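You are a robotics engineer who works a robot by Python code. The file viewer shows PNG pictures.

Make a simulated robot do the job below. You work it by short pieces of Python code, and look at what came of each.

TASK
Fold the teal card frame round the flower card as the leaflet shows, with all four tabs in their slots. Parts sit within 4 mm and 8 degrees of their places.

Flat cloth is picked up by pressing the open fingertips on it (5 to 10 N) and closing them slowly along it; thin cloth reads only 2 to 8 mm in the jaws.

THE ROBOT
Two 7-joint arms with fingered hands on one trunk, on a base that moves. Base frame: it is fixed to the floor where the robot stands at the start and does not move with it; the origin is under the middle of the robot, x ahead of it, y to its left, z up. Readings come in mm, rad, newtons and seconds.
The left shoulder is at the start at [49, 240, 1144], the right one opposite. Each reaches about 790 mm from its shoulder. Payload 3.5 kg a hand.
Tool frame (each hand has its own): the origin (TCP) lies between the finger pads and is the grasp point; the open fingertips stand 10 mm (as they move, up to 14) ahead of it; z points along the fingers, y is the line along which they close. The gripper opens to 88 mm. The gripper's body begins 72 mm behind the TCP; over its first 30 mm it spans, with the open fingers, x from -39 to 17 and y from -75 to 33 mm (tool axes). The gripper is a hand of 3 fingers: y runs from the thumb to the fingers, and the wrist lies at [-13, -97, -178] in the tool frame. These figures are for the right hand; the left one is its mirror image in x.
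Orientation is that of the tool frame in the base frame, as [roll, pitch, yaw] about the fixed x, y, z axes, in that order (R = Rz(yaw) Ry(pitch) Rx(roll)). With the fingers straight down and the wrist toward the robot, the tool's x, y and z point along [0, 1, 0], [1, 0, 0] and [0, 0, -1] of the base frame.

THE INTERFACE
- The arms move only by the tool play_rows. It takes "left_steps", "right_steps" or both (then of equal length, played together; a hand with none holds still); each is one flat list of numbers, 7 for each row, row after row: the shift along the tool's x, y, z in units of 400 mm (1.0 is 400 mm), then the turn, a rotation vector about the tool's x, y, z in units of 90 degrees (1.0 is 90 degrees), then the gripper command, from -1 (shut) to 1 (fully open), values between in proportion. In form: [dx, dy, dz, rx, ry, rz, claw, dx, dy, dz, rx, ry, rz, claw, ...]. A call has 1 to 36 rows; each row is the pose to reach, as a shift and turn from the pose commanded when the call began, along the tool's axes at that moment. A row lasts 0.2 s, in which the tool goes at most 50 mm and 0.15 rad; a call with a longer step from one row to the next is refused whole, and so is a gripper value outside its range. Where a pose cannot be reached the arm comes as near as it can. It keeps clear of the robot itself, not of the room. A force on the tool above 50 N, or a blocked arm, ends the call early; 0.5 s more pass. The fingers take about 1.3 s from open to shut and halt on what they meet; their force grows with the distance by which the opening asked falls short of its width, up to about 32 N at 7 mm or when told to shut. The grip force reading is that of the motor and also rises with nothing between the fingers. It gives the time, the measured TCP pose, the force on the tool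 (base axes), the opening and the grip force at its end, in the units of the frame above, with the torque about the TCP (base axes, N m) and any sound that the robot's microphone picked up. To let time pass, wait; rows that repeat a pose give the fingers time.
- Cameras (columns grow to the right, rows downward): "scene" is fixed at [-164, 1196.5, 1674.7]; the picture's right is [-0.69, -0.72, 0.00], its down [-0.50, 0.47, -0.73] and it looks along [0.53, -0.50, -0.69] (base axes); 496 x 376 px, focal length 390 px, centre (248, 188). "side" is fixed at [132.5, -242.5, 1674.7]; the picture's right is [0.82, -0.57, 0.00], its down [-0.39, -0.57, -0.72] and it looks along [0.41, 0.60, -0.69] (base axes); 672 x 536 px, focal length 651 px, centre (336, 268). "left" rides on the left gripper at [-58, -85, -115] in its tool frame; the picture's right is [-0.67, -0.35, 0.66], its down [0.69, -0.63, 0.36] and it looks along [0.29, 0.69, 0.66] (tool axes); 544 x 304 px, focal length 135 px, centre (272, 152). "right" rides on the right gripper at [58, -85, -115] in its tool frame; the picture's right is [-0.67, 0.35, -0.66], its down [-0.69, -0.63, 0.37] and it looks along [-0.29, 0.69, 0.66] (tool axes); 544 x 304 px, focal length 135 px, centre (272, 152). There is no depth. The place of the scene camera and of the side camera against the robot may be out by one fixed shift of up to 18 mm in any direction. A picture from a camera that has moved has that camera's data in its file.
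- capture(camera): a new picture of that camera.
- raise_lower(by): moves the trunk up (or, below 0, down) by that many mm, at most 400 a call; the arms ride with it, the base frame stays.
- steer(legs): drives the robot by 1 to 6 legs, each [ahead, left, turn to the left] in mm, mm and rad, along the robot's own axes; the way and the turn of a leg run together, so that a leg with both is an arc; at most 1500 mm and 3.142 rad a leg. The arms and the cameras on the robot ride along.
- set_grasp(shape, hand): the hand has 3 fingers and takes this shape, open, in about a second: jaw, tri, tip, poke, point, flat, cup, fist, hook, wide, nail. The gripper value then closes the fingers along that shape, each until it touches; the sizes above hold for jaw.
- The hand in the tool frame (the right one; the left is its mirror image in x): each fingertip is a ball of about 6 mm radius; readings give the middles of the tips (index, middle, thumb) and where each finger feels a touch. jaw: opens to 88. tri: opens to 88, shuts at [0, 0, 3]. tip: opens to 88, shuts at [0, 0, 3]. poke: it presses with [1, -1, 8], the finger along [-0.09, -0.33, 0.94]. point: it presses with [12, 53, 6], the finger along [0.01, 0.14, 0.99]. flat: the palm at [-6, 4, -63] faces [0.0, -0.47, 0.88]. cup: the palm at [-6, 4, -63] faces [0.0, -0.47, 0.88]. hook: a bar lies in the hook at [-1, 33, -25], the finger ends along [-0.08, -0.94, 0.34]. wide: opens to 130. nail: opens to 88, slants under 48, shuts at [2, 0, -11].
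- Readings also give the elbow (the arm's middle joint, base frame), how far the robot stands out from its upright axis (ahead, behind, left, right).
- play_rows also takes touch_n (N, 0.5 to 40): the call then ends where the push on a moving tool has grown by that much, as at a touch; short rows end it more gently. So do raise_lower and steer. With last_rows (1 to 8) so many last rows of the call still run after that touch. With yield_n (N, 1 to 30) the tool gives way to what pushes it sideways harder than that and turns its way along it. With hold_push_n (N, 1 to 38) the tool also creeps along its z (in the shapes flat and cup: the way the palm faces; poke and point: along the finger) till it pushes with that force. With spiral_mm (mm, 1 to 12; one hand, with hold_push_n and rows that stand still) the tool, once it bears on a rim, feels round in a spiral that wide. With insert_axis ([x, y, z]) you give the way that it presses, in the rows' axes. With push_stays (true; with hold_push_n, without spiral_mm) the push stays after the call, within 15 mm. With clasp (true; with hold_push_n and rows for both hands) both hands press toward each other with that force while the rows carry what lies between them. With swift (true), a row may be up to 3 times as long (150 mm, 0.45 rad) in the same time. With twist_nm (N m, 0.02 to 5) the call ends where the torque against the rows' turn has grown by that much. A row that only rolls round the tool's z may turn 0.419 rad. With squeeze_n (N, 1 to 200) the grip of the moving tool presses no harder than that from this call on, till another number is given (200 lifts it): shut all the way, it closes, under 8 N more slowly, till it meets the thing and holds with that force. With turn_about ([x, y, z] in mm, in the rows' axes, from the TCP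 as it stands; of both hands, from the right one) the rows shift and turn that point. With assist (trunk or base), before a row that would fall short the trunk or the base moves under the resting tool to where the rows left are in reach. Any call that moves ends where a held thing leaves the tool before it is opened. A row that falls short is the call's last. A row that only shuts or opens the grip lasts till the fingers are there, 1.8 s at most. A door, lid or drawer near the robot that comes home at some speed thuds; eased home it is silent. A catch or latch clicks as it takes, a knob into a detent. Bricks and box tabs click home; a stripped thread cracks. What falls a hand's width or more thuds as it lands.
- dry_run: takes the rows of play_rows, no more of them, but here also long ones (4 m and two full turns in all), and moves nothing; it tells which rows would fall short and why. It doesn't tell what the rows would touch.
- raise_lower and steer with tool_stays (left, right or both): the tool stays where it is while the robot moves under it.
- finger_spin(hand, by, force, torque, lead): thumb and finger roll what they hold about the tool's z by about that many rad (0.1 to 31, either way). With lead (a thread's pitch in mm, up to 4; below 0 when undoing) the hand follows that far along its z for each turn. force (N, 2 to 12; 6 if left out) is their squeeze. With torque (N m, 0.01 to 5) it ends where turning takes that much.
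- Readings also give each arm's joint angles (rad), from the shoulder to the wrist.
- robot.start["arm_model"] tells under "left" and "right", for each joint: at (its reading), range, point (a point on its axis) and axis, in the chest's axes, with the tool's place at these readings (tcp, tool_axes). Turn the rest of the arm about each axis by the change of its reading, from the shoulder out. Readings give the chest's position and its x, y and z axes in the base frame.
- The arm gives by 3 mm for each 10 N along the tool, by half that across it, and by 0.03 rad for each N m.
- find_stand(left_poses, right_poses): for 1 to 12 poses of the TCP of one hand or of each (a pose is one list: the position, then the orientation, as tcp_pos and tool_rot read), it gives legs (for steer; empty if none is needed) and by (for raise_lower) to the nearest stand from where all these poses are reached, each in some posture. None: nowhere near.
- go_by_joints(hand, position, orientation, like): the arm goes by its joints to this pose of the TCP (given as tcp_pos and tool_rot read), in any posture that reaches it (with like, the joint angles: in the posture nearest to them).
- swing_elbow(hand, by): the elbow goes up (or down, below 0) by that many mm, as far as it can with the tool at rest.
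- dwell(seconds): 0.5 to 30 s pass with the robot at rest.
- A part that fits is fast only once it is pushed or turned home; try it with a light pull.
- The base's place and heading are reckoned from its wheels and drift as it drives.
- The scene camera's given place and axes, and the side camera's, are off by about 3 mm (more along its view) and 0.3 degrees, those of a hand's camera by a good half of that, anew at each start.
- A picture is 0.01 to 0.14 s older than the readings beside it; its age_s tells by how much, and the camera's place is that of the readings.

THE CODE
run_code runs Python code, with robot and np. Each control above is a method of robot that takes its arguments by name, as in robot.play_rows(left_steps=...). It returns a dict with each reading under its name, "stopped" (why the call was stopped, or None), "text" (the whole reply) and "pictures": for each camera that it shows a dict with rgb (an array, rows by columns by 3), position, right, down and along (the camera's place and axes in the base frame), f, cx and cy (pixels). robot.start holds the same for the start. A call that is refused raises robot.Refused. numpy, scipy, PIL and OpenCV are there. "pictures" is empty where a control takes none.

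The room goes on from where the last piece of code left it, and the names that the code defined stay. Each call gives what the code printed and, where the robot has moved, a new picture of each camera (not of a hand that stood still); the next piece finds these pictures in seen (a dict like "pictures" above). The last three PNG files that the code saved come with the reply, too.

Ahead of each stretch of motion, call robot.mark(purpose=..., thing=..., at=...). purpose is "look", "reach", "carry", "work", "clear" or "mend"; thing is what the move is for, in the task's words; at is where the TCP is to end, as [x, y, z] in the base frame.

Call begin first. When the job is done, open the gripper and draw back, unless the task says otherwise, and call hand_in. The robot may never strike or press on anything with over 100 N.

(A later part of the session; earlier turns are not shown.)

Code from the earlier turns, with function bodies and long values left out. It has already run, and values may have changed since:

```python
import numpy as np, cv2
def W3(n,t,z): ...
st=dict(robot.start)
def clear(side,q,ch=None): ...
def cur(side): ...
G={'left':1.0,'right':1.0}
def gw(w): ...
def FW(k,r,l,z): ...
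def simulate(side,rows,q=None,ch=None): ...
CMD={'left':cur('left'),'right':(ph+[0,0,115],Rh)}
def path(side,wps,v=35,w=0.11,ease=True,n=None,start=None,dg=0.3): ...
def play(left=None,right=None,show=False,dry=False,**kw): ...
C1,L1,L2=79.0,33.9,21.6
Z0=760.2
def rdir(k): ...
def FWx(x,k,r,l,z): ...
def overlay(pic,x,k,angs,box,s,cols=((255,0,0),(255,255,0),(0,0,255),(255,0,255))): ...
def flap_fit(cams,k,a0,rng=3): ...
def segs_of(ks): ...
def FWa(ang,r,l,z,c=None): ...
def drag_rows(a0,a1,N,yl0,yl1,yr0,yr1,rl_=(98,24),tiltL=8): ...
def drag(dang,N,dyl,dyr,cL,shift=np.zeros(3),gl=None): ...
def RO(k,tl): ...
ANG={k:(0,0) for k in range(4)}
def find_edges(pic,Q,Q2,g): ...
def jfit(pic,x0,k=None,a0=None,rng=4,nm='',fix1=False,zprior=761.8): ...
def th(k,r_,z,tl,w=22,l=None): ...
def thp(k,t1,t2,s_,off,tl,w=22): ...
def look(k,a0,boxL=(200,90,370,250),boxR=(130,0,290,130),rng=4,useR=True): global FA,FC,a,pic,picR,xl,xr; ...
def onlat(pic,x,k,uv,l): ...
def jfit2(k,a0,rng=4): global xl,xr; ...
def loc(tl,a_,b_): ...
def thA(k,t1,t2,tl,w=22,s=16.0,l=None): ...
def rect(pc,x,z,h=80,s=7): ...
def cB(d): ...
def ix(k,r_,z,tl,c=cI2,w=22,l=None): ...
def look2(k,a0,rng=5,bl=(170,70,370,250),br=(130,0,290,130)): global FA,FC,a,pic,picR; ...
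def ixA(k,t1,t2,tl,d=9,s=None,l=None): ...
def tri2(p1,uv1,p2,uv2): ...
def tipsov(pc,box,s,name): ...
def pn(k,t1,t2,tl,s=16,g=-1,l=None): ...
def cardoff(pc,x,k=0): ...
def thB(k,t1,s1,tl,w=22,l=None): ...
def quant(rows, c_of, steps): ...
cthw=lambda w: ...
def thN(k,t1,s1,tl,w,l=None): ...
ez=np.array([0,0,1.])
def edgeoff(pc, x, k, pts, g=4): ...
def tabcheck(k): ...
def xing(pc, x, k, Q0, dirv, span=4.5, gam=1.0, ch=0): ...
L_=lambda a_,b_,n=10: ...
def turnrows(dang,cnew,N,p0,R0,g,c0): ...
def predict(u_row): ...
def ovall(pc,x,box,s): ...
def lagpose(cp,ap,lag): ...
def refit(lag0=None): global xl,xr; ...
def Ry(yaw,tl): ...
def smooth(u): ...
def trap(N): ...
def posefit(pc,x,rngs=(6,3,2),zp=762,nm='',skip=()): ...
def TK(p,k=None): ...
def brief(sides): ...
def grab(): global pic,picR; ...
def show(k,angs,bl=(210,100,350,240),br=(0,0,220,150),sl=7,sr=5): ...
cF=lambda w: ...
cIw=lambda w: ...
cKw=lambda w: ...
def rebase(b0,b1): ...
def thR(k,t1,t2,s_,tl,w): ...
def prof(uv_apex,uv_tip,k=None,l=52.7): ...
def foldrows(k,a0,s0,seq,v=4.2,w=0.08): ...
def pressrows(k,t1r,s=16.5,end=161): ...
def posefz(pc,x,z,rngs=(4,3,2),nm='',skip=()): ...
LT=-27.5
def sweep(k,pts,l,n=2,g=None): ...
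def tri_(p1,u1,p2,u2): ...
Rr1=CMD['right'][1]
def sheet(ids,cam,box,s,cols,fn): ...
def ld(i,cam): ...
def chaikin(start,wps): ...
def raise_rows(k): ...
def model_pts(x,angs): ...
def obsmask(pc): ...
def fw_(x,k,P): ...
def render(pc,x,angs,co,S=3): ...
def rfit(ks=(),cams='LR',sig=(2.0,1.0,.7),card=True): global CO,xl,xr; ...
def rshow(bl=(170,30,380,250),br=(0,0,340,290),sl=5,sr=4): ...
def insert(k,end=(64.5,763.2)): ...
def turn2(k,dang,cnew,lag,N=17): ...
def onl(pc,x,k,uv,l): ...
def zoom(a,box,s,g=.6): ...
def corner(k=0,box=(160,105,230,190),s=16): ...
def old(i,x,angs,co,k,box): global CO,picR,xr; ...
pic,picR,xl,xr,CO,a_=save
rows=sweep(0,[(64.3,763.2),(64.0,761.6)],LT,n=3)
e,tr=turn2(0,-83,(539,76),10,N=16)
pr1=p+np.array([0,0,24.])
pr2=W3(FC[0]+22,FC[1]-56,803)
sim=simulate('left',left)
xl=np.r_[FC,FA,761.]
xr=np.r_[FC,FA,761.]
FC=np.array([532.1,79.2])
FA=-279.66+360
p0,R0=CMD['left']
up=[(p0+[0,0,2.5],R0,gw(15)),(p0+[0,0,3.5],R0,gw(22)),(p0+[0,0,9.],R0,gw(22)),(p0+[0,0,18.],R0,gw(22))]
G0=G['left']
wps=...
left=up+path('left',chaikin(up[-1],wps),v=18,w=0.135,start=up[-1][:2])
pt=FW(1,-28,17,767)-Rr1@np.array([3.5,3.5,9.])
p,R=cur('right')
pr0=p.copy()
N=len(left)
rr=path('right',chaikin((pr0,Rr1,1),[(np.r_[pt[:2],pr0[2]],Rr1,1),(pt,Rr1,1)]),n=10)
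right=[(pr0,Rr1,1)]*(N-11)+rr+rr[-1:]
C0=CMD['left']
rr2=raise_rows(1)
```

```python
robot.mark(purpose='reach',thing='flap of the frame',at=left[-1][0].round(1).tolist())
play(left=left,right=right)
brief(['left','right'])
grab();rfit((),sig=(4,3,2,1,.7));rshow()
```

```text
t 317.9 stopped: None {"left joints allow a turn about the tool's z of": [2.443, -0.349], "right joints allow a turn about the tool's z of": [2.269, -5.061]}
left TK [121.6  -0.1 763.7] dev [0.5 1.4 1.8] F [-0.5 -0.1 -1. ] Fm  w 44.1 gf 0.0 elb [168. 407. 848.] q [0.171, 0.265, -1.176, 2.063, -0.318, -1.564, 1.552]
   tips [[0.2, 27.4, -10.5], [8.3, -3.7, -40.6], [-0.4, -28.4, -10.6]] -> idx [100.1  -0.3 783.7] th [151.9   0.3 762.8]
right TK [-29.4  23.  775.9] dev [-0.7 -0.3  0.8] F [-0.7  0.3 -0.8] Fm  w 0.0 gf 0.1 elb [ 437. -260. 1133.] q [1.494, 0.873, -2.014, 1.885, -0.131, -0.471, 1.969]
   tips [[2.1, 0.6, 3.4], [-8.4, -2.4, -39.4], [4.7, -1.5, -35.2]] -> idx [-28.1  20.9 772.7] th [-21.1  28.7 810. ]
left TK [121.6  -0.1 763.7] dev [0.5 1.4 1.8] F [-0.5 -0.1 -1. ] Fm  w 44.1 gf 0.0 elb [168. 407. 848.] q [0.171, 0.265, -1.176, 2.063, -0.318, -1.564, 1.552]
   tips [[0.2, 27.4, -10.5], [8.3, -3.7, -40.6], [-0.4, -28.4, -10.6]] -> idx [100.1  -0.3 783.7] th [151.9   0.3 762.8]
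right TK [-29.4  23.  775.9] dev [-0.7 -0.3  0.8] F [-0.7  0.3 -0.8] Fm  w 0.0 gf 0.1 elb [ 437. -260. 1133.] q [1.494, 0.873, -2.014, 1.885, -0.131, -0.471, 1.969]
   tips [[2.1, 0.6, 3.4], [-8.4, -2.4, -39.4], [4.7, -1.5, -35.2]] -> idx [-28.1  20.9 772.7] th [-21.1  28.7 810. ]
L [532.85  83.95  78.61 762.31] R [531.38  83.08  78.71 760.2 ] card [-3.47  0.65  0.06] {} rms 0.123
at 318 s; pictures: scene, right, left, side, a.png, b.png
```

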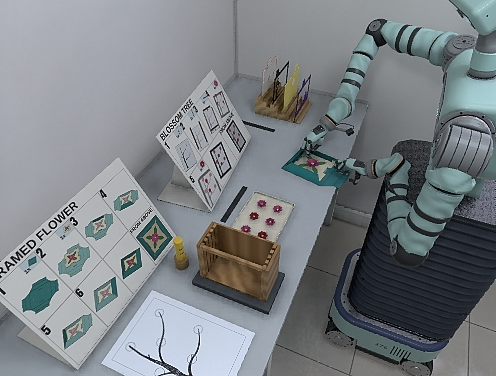

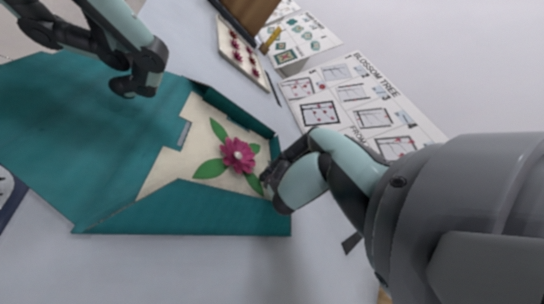

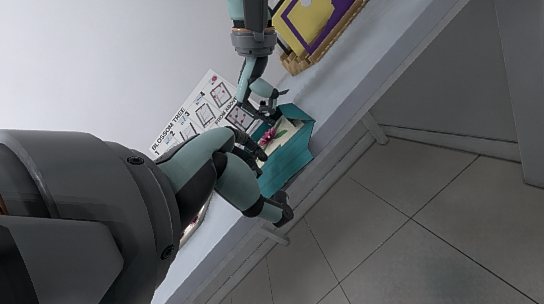

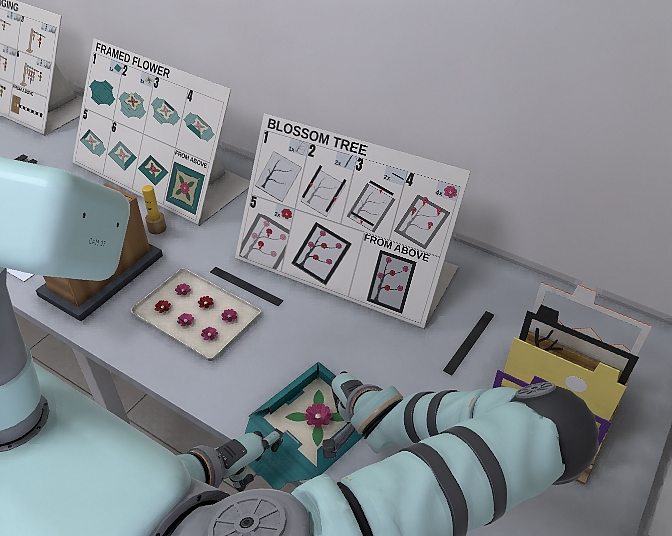

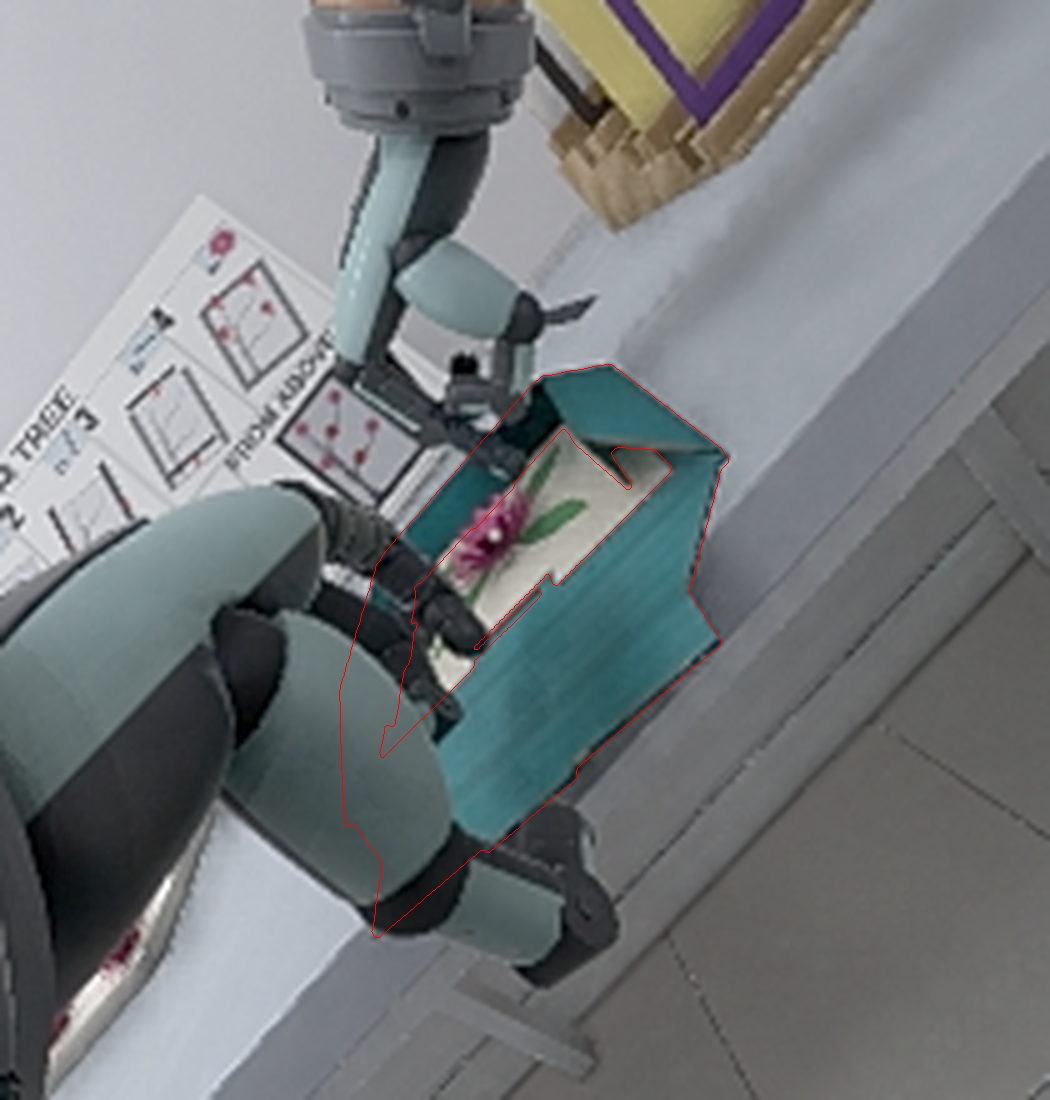

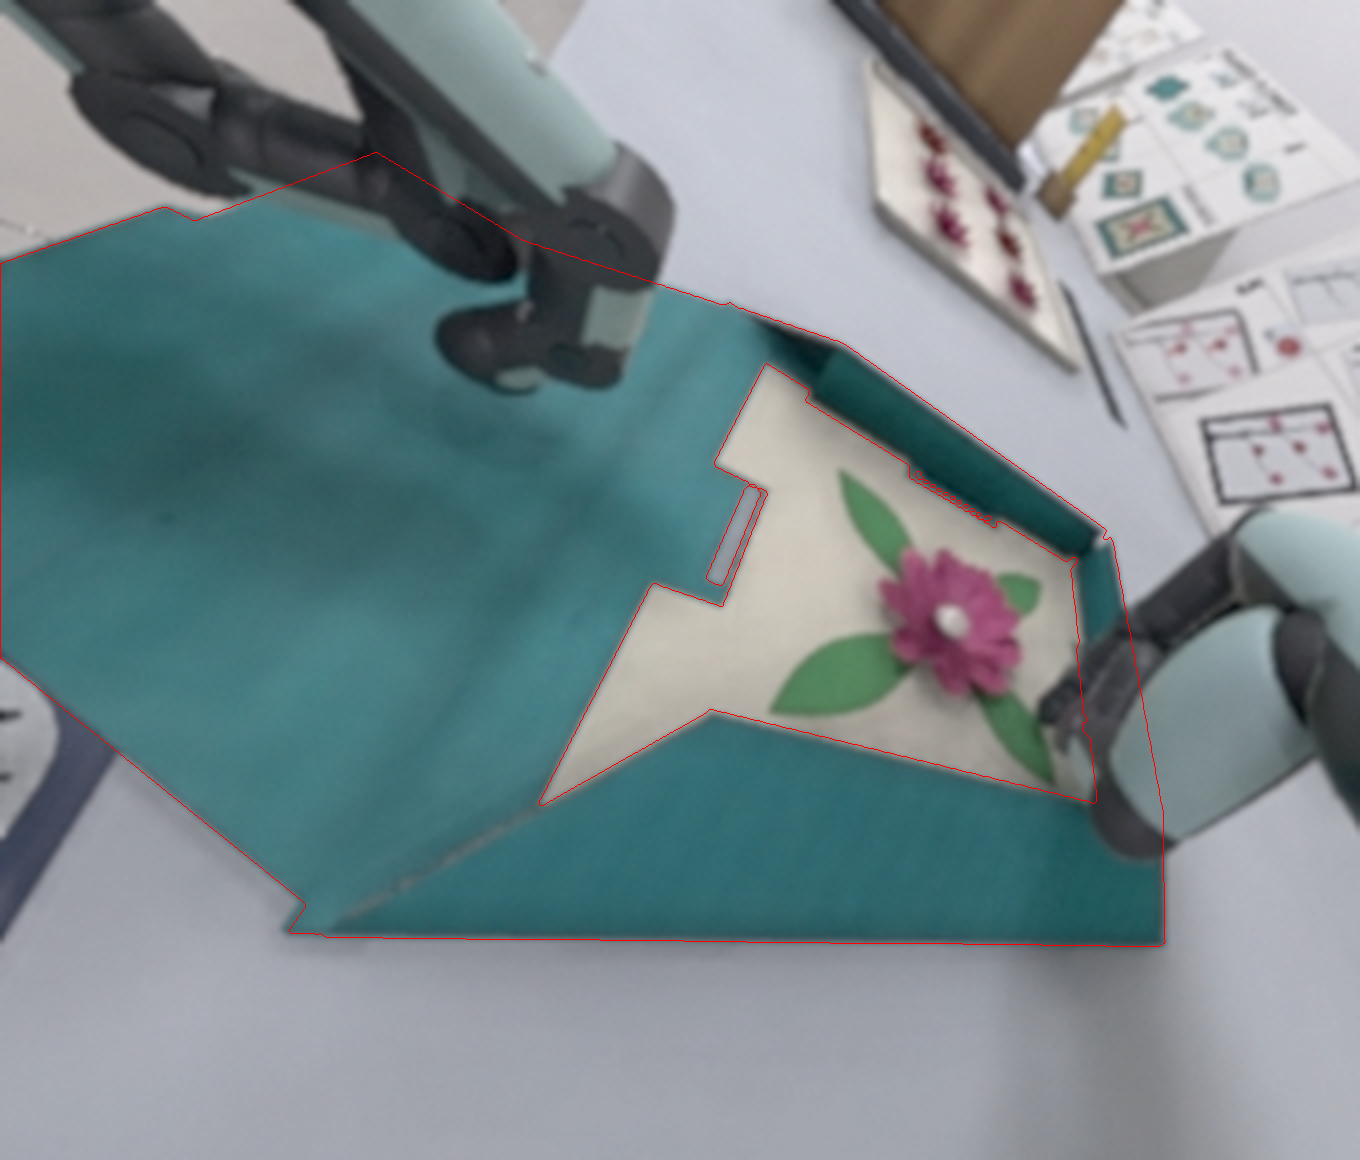

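```python
FC=np.array([532.2,83.4]);FA=78.65
p,R=cur('right');CMD['right']=(p.copy(),Rr1)
pt=FW(1,-28,17,764)-Rr1@np.array([3.5,3.5,9.])
robot.mark(purpose='reach',thing='flower card',at=pt.round(1).tolist())
play(right=path('right',[(pt,Rr1,1)],n=2))
p,R=cur('right');CMD['right']=(p.copy(),Rr1);d=-Rr1[:,1]*[1,1,0]*1.5
play(right=[(p+d*u-[0,0,1.],Rr1,1) for u in (0,.5,1,1)],hold_push_n=8,push_stays=True)
rows=raise_rows(1)
robot.mark(purpose='work',thing='flap of the frame',at=rows[-1][0].round(1).tolist())
play(left=rows)
brief(['left','right'])
grab();ANG[1]=(68,8);rfit((1,),sig=(3,2,1,.7));rshow()
```

```text
t 318.5 stopped: None {"right joints allow a turn about the tool's z of": [2.269, -5.061]}
right TK [-27.6  24.1 771.9] dev [ 1.3  0.8 -0.2] F [-0.1 -0.6 -1. ] Fm  w 0.0 gf 0.0 elb [ 440. -257. 1131.] q [1.485, 0.86, -2.011, 1.878, -0.127, -0.48, 1.969]
   tips [[2.1, 0.6, 3.4], [-8.4, -2.4, -39.4], [4.7, -1.5, -35.2]] -> idx [-26.2  22.  768.7] th [-19.5  30.  806. ]
t 319.6 stopped: None {'right_still pressing with': 8, 'right_touch': [[3.3, 3.6, 8.5], None, None], "right joints allow a turn about the tool's z of": [2.269, -5.061]}
right TK [-26.9  25.4 770.6] dev [0.3 0.5 2.3] F [1.  0.2 8.4] Fm  w 0.0 gf 0.2 elb [ 441. -258. 1128.] q [1.473, 0.864, -2.004, 1.876, -0.136, -0.478, 1.967]
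   tips [[1.8, 1.1, 2.7], [-8.4, -2.4, -39.4], [4.7, -1.5, -35.2]] -> idx [-26.   23.1 768.2] th [-18.7  31.5 804.7]
   right touch at [[-26.2, 19.2, 763.1], '-', '-']
t 323.5 stopped: None {'left_touch': [None, None, [-1.7, -9.0, -13.3]], 'right_still pressing with': 8, 'right_touch': [[4.2, 3.6, 8.2], None, None], "left joints allow a turn about the tool's z of": [3.84, -0.349]}
left TK [ 89.9   0.  792.8] dev [ 0.2  1.5 -0.5] F [0.7 0.1 0.7] Fm  w 19.2 gf 0.0 elb [192. 348. 846.] q [0.237, 0.052, -0.857, 2.093, 0.281, -1.927, 1.265]
   tips [[-2.0, 12.8, -11.7], [8.5, -1.7, -49.0], [-0.9, -13.7, -12.7]] -> idx [ 77.5   2.  804.9] th [104.    0.9 805. ]
   left touch at ['-', '-', [99.4, 1.7, 805.8]]
   right touch at [[-25.3, 18.0, 762.8], '-', '-']
left TK [ 89.9   0.  792.8] dev [ 0.2  1.5 -0.5] F [0.7 0.1 0.7] Fm  w 19.2 gf 0.0 elb [192. 348. 846.] q [0.237, 0.052, -0.857, 2.093, 0.281, -1.927, 1.265]
   tips [[-2.0, 12.8, -11.7], [8.5, -1.7, -49.0], [-0.9, -13.7, -12.7]] -> idx [ 77.5   2.  804.9] th [104.    0.9 805. ]
right TK [-26.8  24.6 770. ] dev [ 0.3 -0.3  1.7] F [-0.8 -1.2  7.2] Fm  w 0.0 gf 0.0 elb [ 439. -259. 1126.] q [1.468, 0.864, -2.002, 1.873, -0.14, -0.476, 1.965]
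   tips [[1.0, 0.1, 3.0], [-8.4, -2.4, -39.4], [4.7, -2.8, -35.0]] -> idx [-26.3  23.5 767.1] th [-18.2  31.7 803.6]
L [530.07  84.55  78.64 761.56] R [531.65  81.6   78.75 759.62] card [-2.98  1.04  0.02] {1: (65.7, 8.2)} rms 0.123
at 324 s; pictures: scene, right, left, side, a.png, b.png
```

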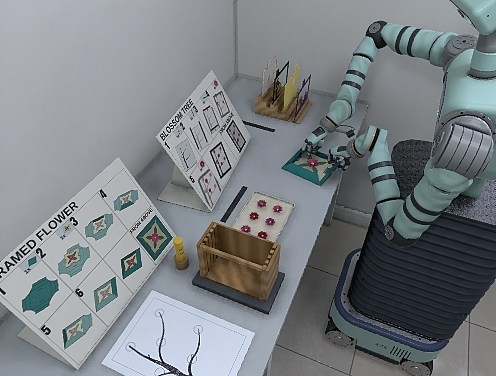

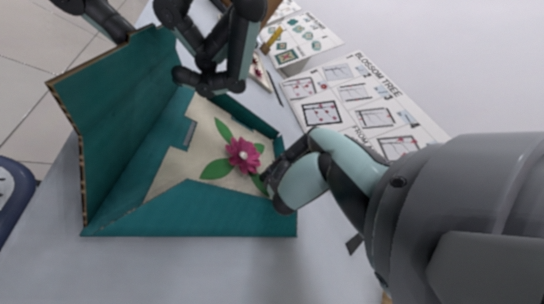

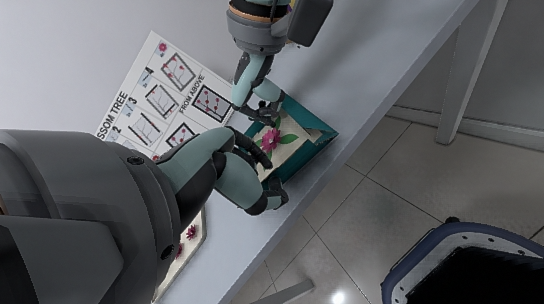

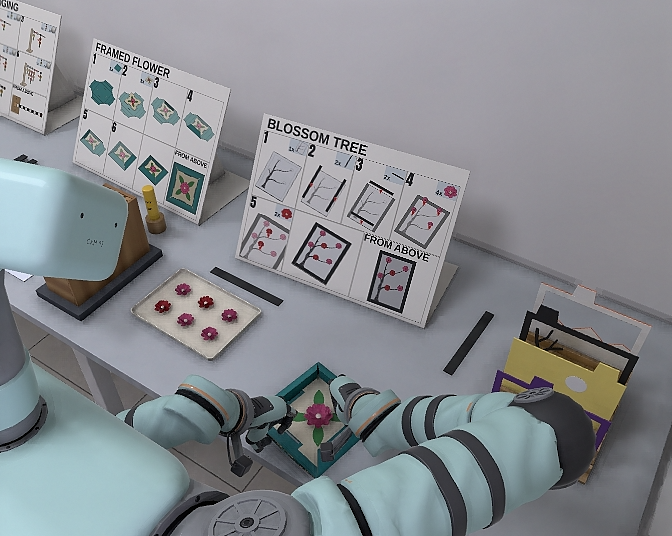

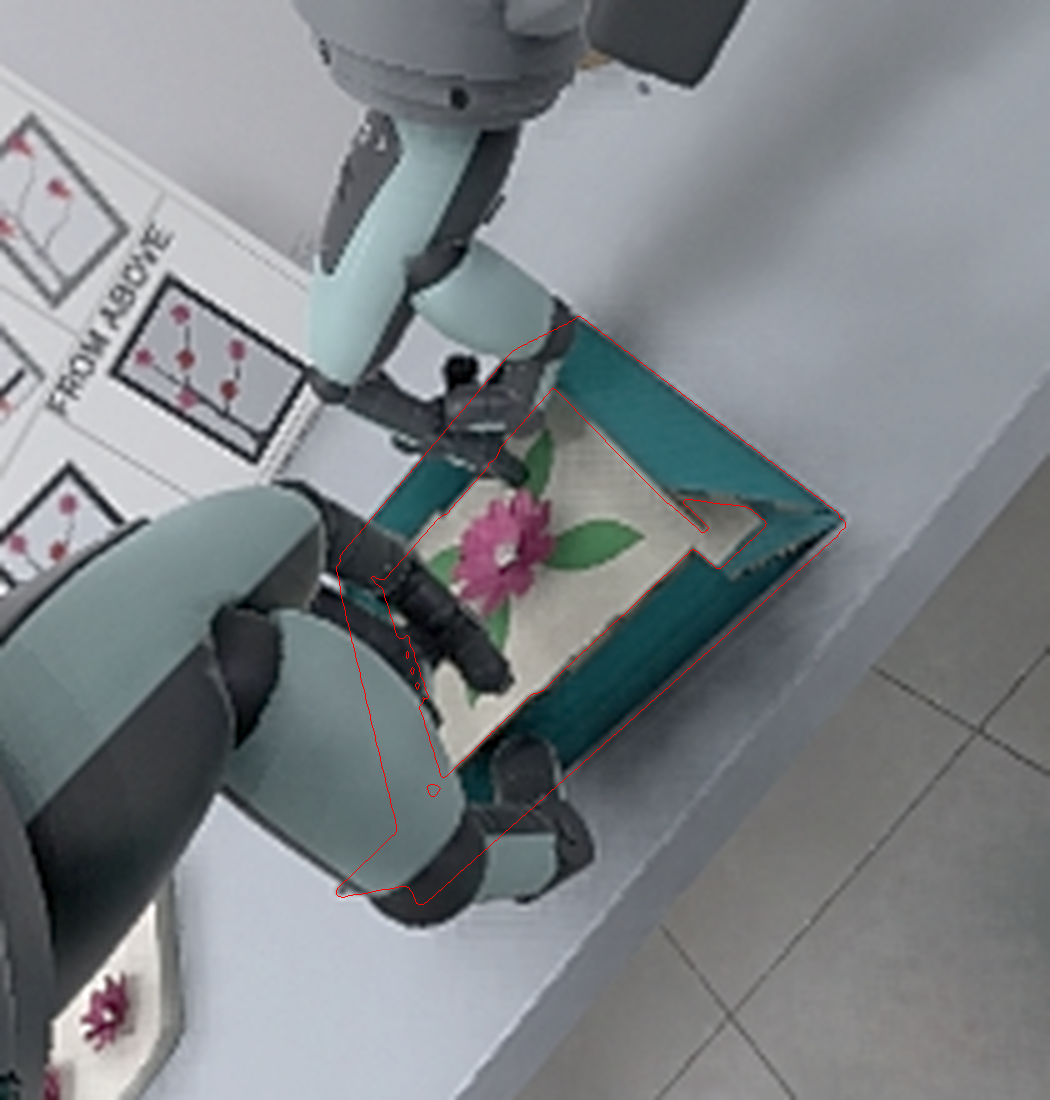

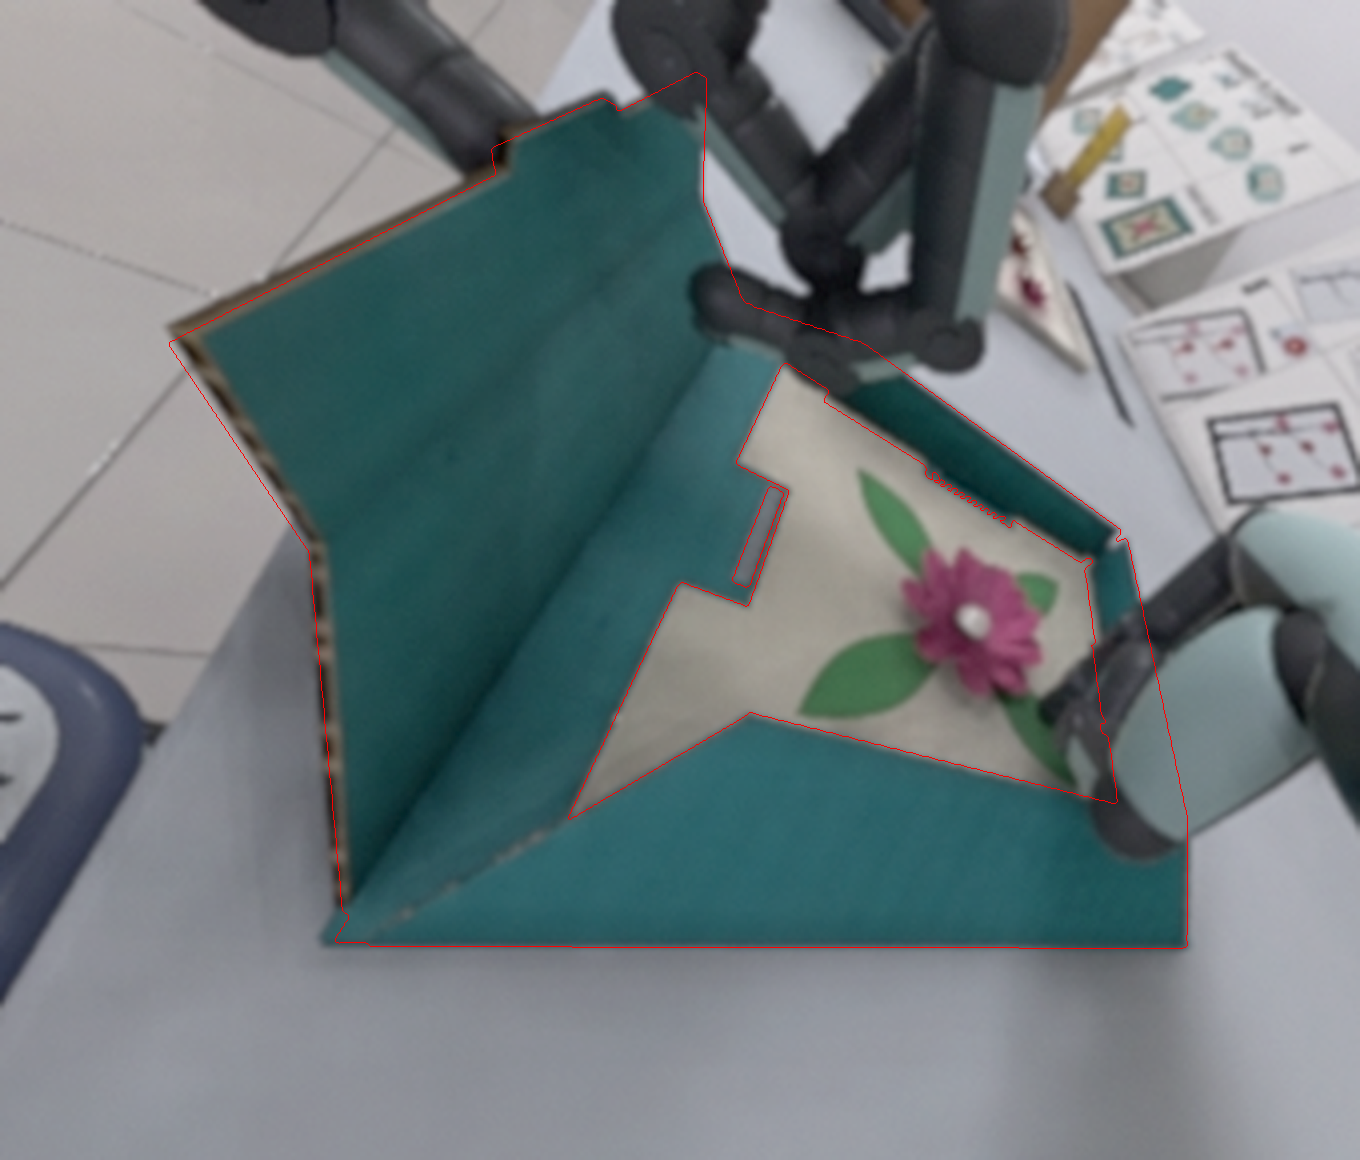

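```python
p0,R0=CMD['left'];p1=p0+rdir(1)*2+ez*1
robot.mark(purpose='work',thing='flap of the frame',at=p1.round(1).tolist())
play(left=[((p0+p1)/2,R0,gw(9)),(p1,R0,-1),(p1,R0,-1)],squeeze_n=10)
rows=foldrows(1,(67,9),16.2,[(61,28,8),(55,45,16),(48,62,22),(41,80,26),(35,94,28),(32,103,28)])
N=len(rows);rows=[(p+(rdir(1)*2.5+ez*1.0)*(i+1)/N,R,g) for i,(p,R,g) in enumerate(rows)]
pr,Rr=cur('right');cr=pr+Rr@np.array([58,-85,-115.]);dm=min(np.linalg.norm(p+R@np.array([-58,-85,-115.])-cr) for p,R,g in rows);print(dm)
assert st['left_grasp_force']>6 and dm>65
robot.mark(purpose='work',thing='flap of the frame',at=rows[-1][0].round(1).tolist())
play(left=rows,squeeze_n=10)
brief(['left','right'])
grab();ANG[1]=(30,98);xl=np.r_[FC,FA,761.];rfit((1,),sig=(3,2,1,.7));rshow()
```

```text
t 324.7 stopped: None {'left_touch': [[0.5, 0.8, -8.9], None, [-1.8, -2.4, -14.9]], 'right_still pressing with': 8, 'right_touch': [[4.3, 5.2, 10.0], None, None], "left joints allow a turn about the tool's z of": [3.84, -0.349]}
left TK [ 93.3  -1.5 794.8] dev [ 1.5 -0.   0.5] F [-0.1 -0.2  0.7] Fm  w 6.3 gf 9.7 elb [193. 347. 848.] q [0.232, 0.051, -0.86, 2.101, 0.279, -1.934, 1.265]
   tips [[-2.9, 5.4, -12.5], [7.4, -3.8, -46.4], [-2.4, -7.1, -14.0]] -> idx [ 88.3   1.4 807.5] th [100.9   0.9 808.5]
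   left touch at [[92.8, -2.0, 803.7], '-', [96.2, 0.3, 809.6]]
   right touch at [[-26.1, 17.8, 761.6], '-', '-']
85.92345766769903
t 327.8 stopped: None {'left_touch': [[-2.5, 0.3, -11.8], None, [0.8, -2.0, -6.4]], 'right_still pressing with': 8, 'right_touch': [[3.2, 7.3, 8.6], None, None], "left joints allow a turn about the tool's z of": [2.618, -0.698]}
left TK [102.1  -0.3 779.2] dev [0.9 1.2 0.3] F [4.2 0.1 3.3] Fm  w 1.6 gf 10.2 elb [341. 378. 907.] q [0.737, 0.237, -0.948, 1.861, 1.375, -2.335, 1.923]
   tips [[-3.1, 4.1, -11.5], [6.8, -2.2, -48.7], [-2.5, -6.9, -11.5]] -> idx [ 93.1   2.8 787.4] th [102.8   2.2 792.6]
   left touch at [[96.3, 2.2, 789.5], '-', [100.9, -1.1, 785.8]]
   right touch at [[-28.1, 16.9, 762.6], '-', '-']
left TK [102.1  -0.3 779.2] dev [0.9 1.2 0.3] F [4.2 0.1 3.3] Fm  w 1.6 gf 10.2 elb [341. 378. 907.] q [0.737, 0.237, -0.948, 1.861, 1.375, -2.335, 1.923]
   tips [[-3.1, 4.1, -11.5], [6.8, -2.2, -48.7], [-2.5, -6.9, -11.5]] -> idx [ 93.1   2.8 787.4] th [102.8   2.2 792.6]
right TK [-27.1  26.3 769.4] dev [0.1 1.4 1.1] F [0.4 0.7 5.9] Fm  w 0.0 gf 0.0 elb [ 439. -261. 1126.] q [1.466, 0.867, -2.0, 1.874, -0.138, -0.476, 1.962]
   tips [[1.6, 3.6, 4.8], [-8.4, -2.4, -39.4], [4.7, -2.2, -35.3]] -> idx [-27.6  21.6 765.5] th [-18.6  33.  803.4]
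L [535.7   83.4   79.12 760.8 ] R [534.57  82.65  79.07 759.47] card [-2.85  0.92  0.46] {1: (33.3, 80.0)} rms 0.108
at 328 s; pictures: scene, left, side, a.png, b.png
```

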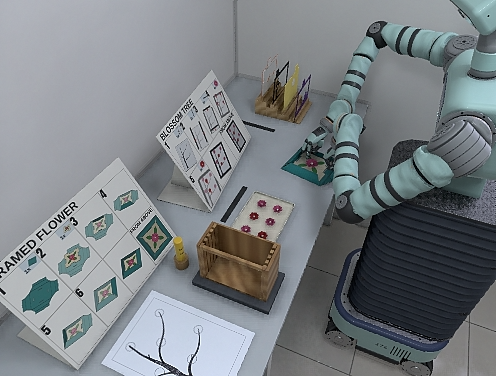

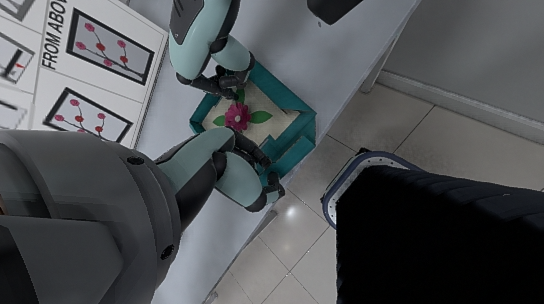

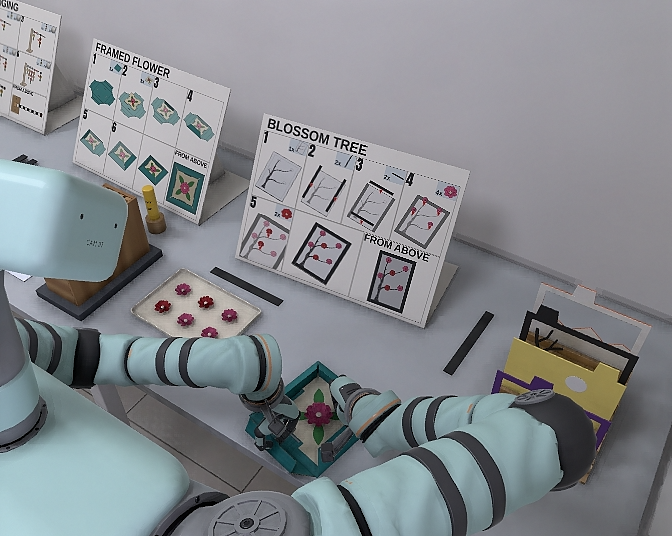

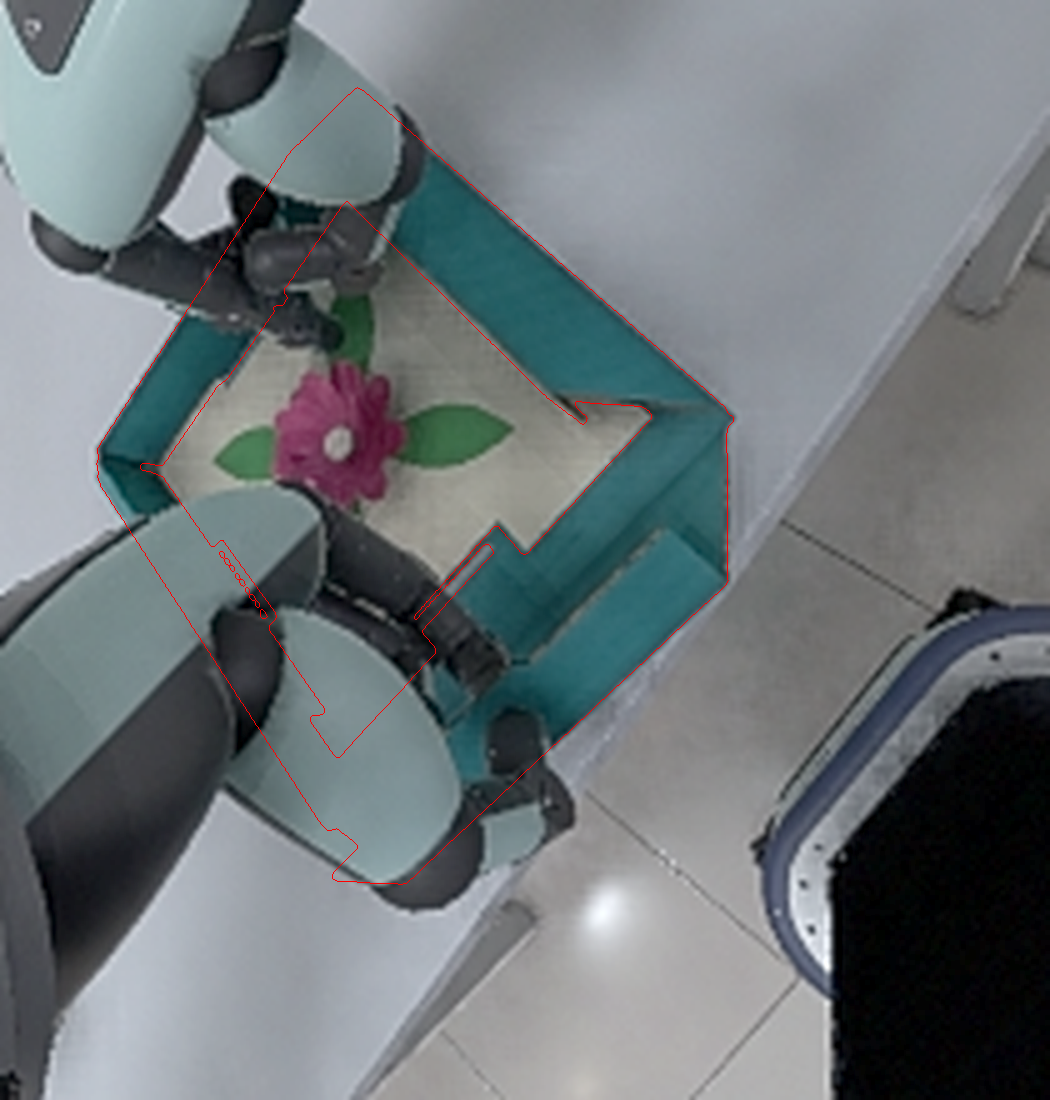

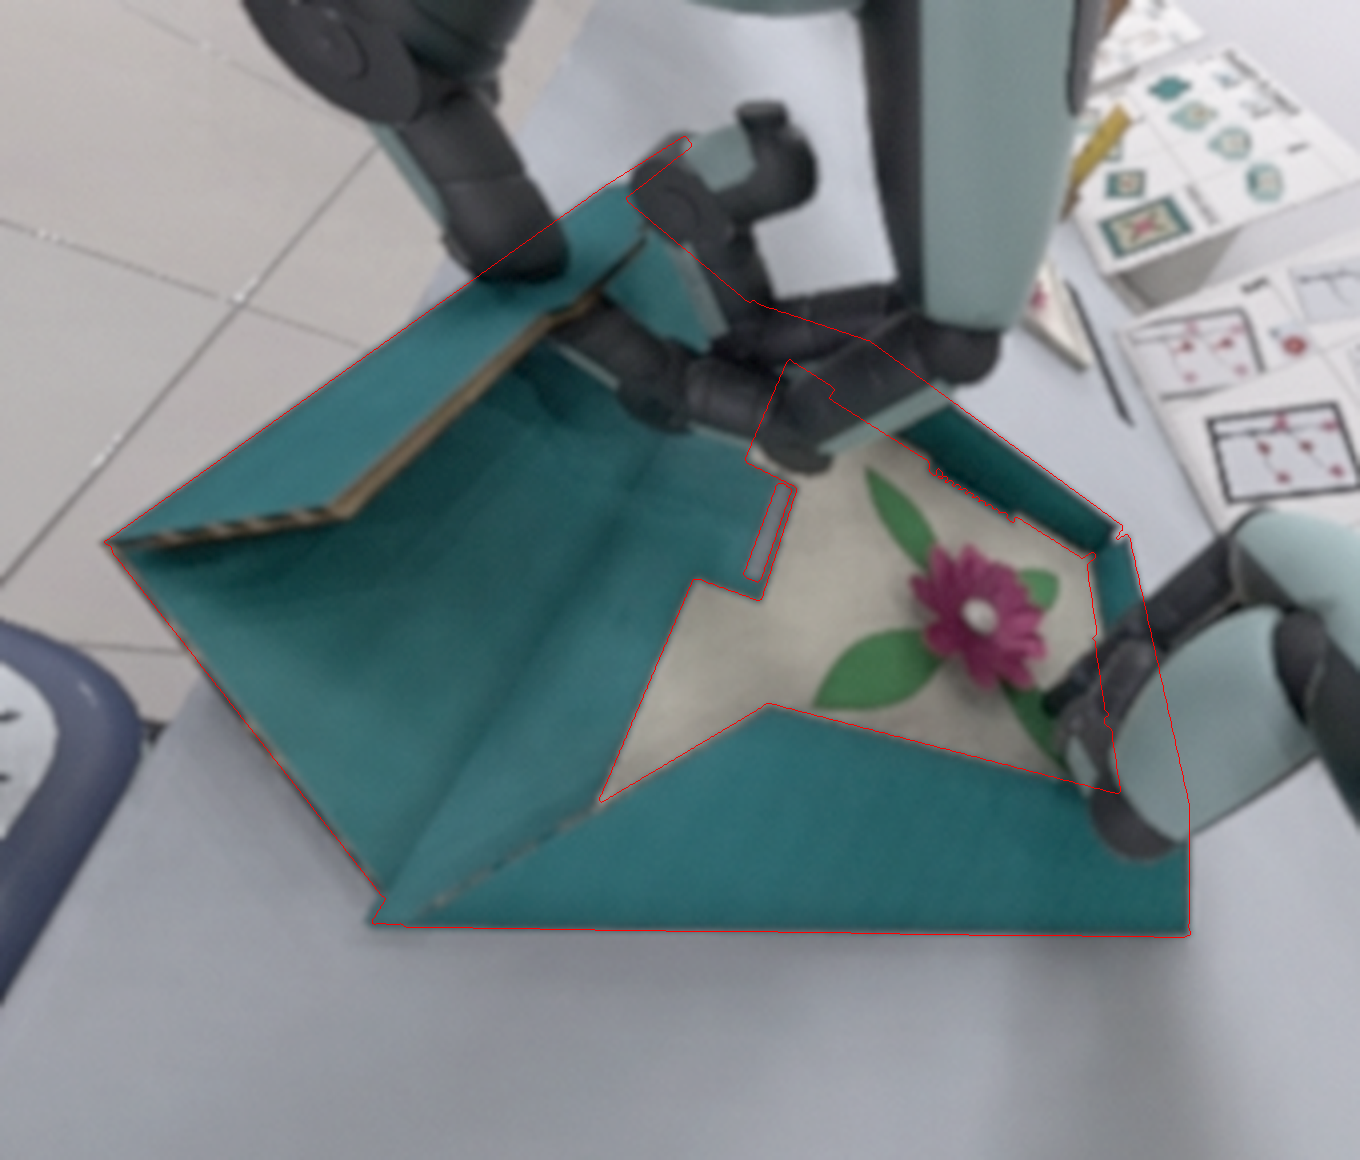

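```python
A_=onl(picR,xr,1,(108/4,543/4),52.7);B_=onl(picR,xr,1,(340/4,512/4),52.7);t1=np.degrees(np.arctan2(A_[1]-Z0,A_[0]-C1));print(A_,B_,t1,np.degrees(np.arctan2(*(B_-A_)[::-1]))-t1)
FC=np.array([535.2,83.2]);FA=79.1
p0,R0=CMD['left'];C0=CMD['left'];p1=p0+rdir(1)*2+ez*2.2
CMD['left']=(p1,R0);rows=[((p0+p1)/2,R0,-1),(p1,R0,-1)]+pressrows(1,42);CMD['left']=C0
robot.mark(purpose='work',thing='flap of the frame',at=rows[-1][0].round(1).tolist())
play(left=rows,squeeze_n=6)
brief(['left','right'])
grab();ANG[1]=(26,156);rfit((1,));rshow()
```

```text
[107.75 779.07] [ 94.33 795.37] 33.28720604885029 96.18607933978421
t 332.3 stopped: None {'left_touch': [None, None, [0.6, -14.0, -4.6]], 'right_still pressing with': 8, 'right_touch': [[2.5, 6.1, 9.3], None, None], "left joints allow a turn about the tool's z of": [3.491, -0.698]}
left TK [ 81.1   0.5 768.3] dev [0.3 2.  0.6] F [-0.1 -0.4  1.6] Fm  w 22.0 gf 0.0 elb [331. 399. 901.] q [0.707, 0.3, -1.08, 1.944, 0.902, -2.056, 1.829]
   tips [[-2.2, 16.8, -9.9], [7.1, -3.0, -39.9], [-0.8, -17.9, -10.9]] -> idx [ 62.9   2.7 775.2] th [ 96.9   1.2 782.1]
   left touch at ['-', '-', [94.1, -0.2, 775.2]]
   right touch at [[-25.6, 17.7, 761.4], '-', '-']
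left TK [ 81.1   0.5 768.3] dev [0.3 2.  0.6] F [-0.1 -0.4  1.6] Fm  w 22.0 gf 0.0 elb [331. 399. 901.] q [0.707, 0.3, -1.08, 1.944, 0.902, -2.056, 1.829]
   tips [[-2.2, 16.8, -9.9], [7.1, -3.0, -39.9], [-0.8, -17.9, -10.9]] -> idx [ 62.9   2.7 775.2] th [ 96.9   1.2 782.1]
right TK [-24.3  26.  769.2] dev [-0.3  0.5  0.9] F [-2.3  1.   9.4] Fm  w 0.0 gf 0.1 elb [ 439. -261. 1126.] q [1.464, 0.867, -1.997, 1.878, -0.134, -0.48, 1.958]
   tips [[1.8, 3.4, 4.2], [-8.4, -2.4, -39.4], [4.7, -2.2, -35.3]] -> idx [-24.5  21.4 765.8] th [-15.8  32.7 803.2]
L [533.95  84.53  79.12 760.58] R [533.29  83.42  79.01 760.6 ] card [-3.41  0.5   0.19] {1: (30.1, 155.4)} rms 0.128
at 332 s; pictures: scene, left, side, a.png, b.png
```

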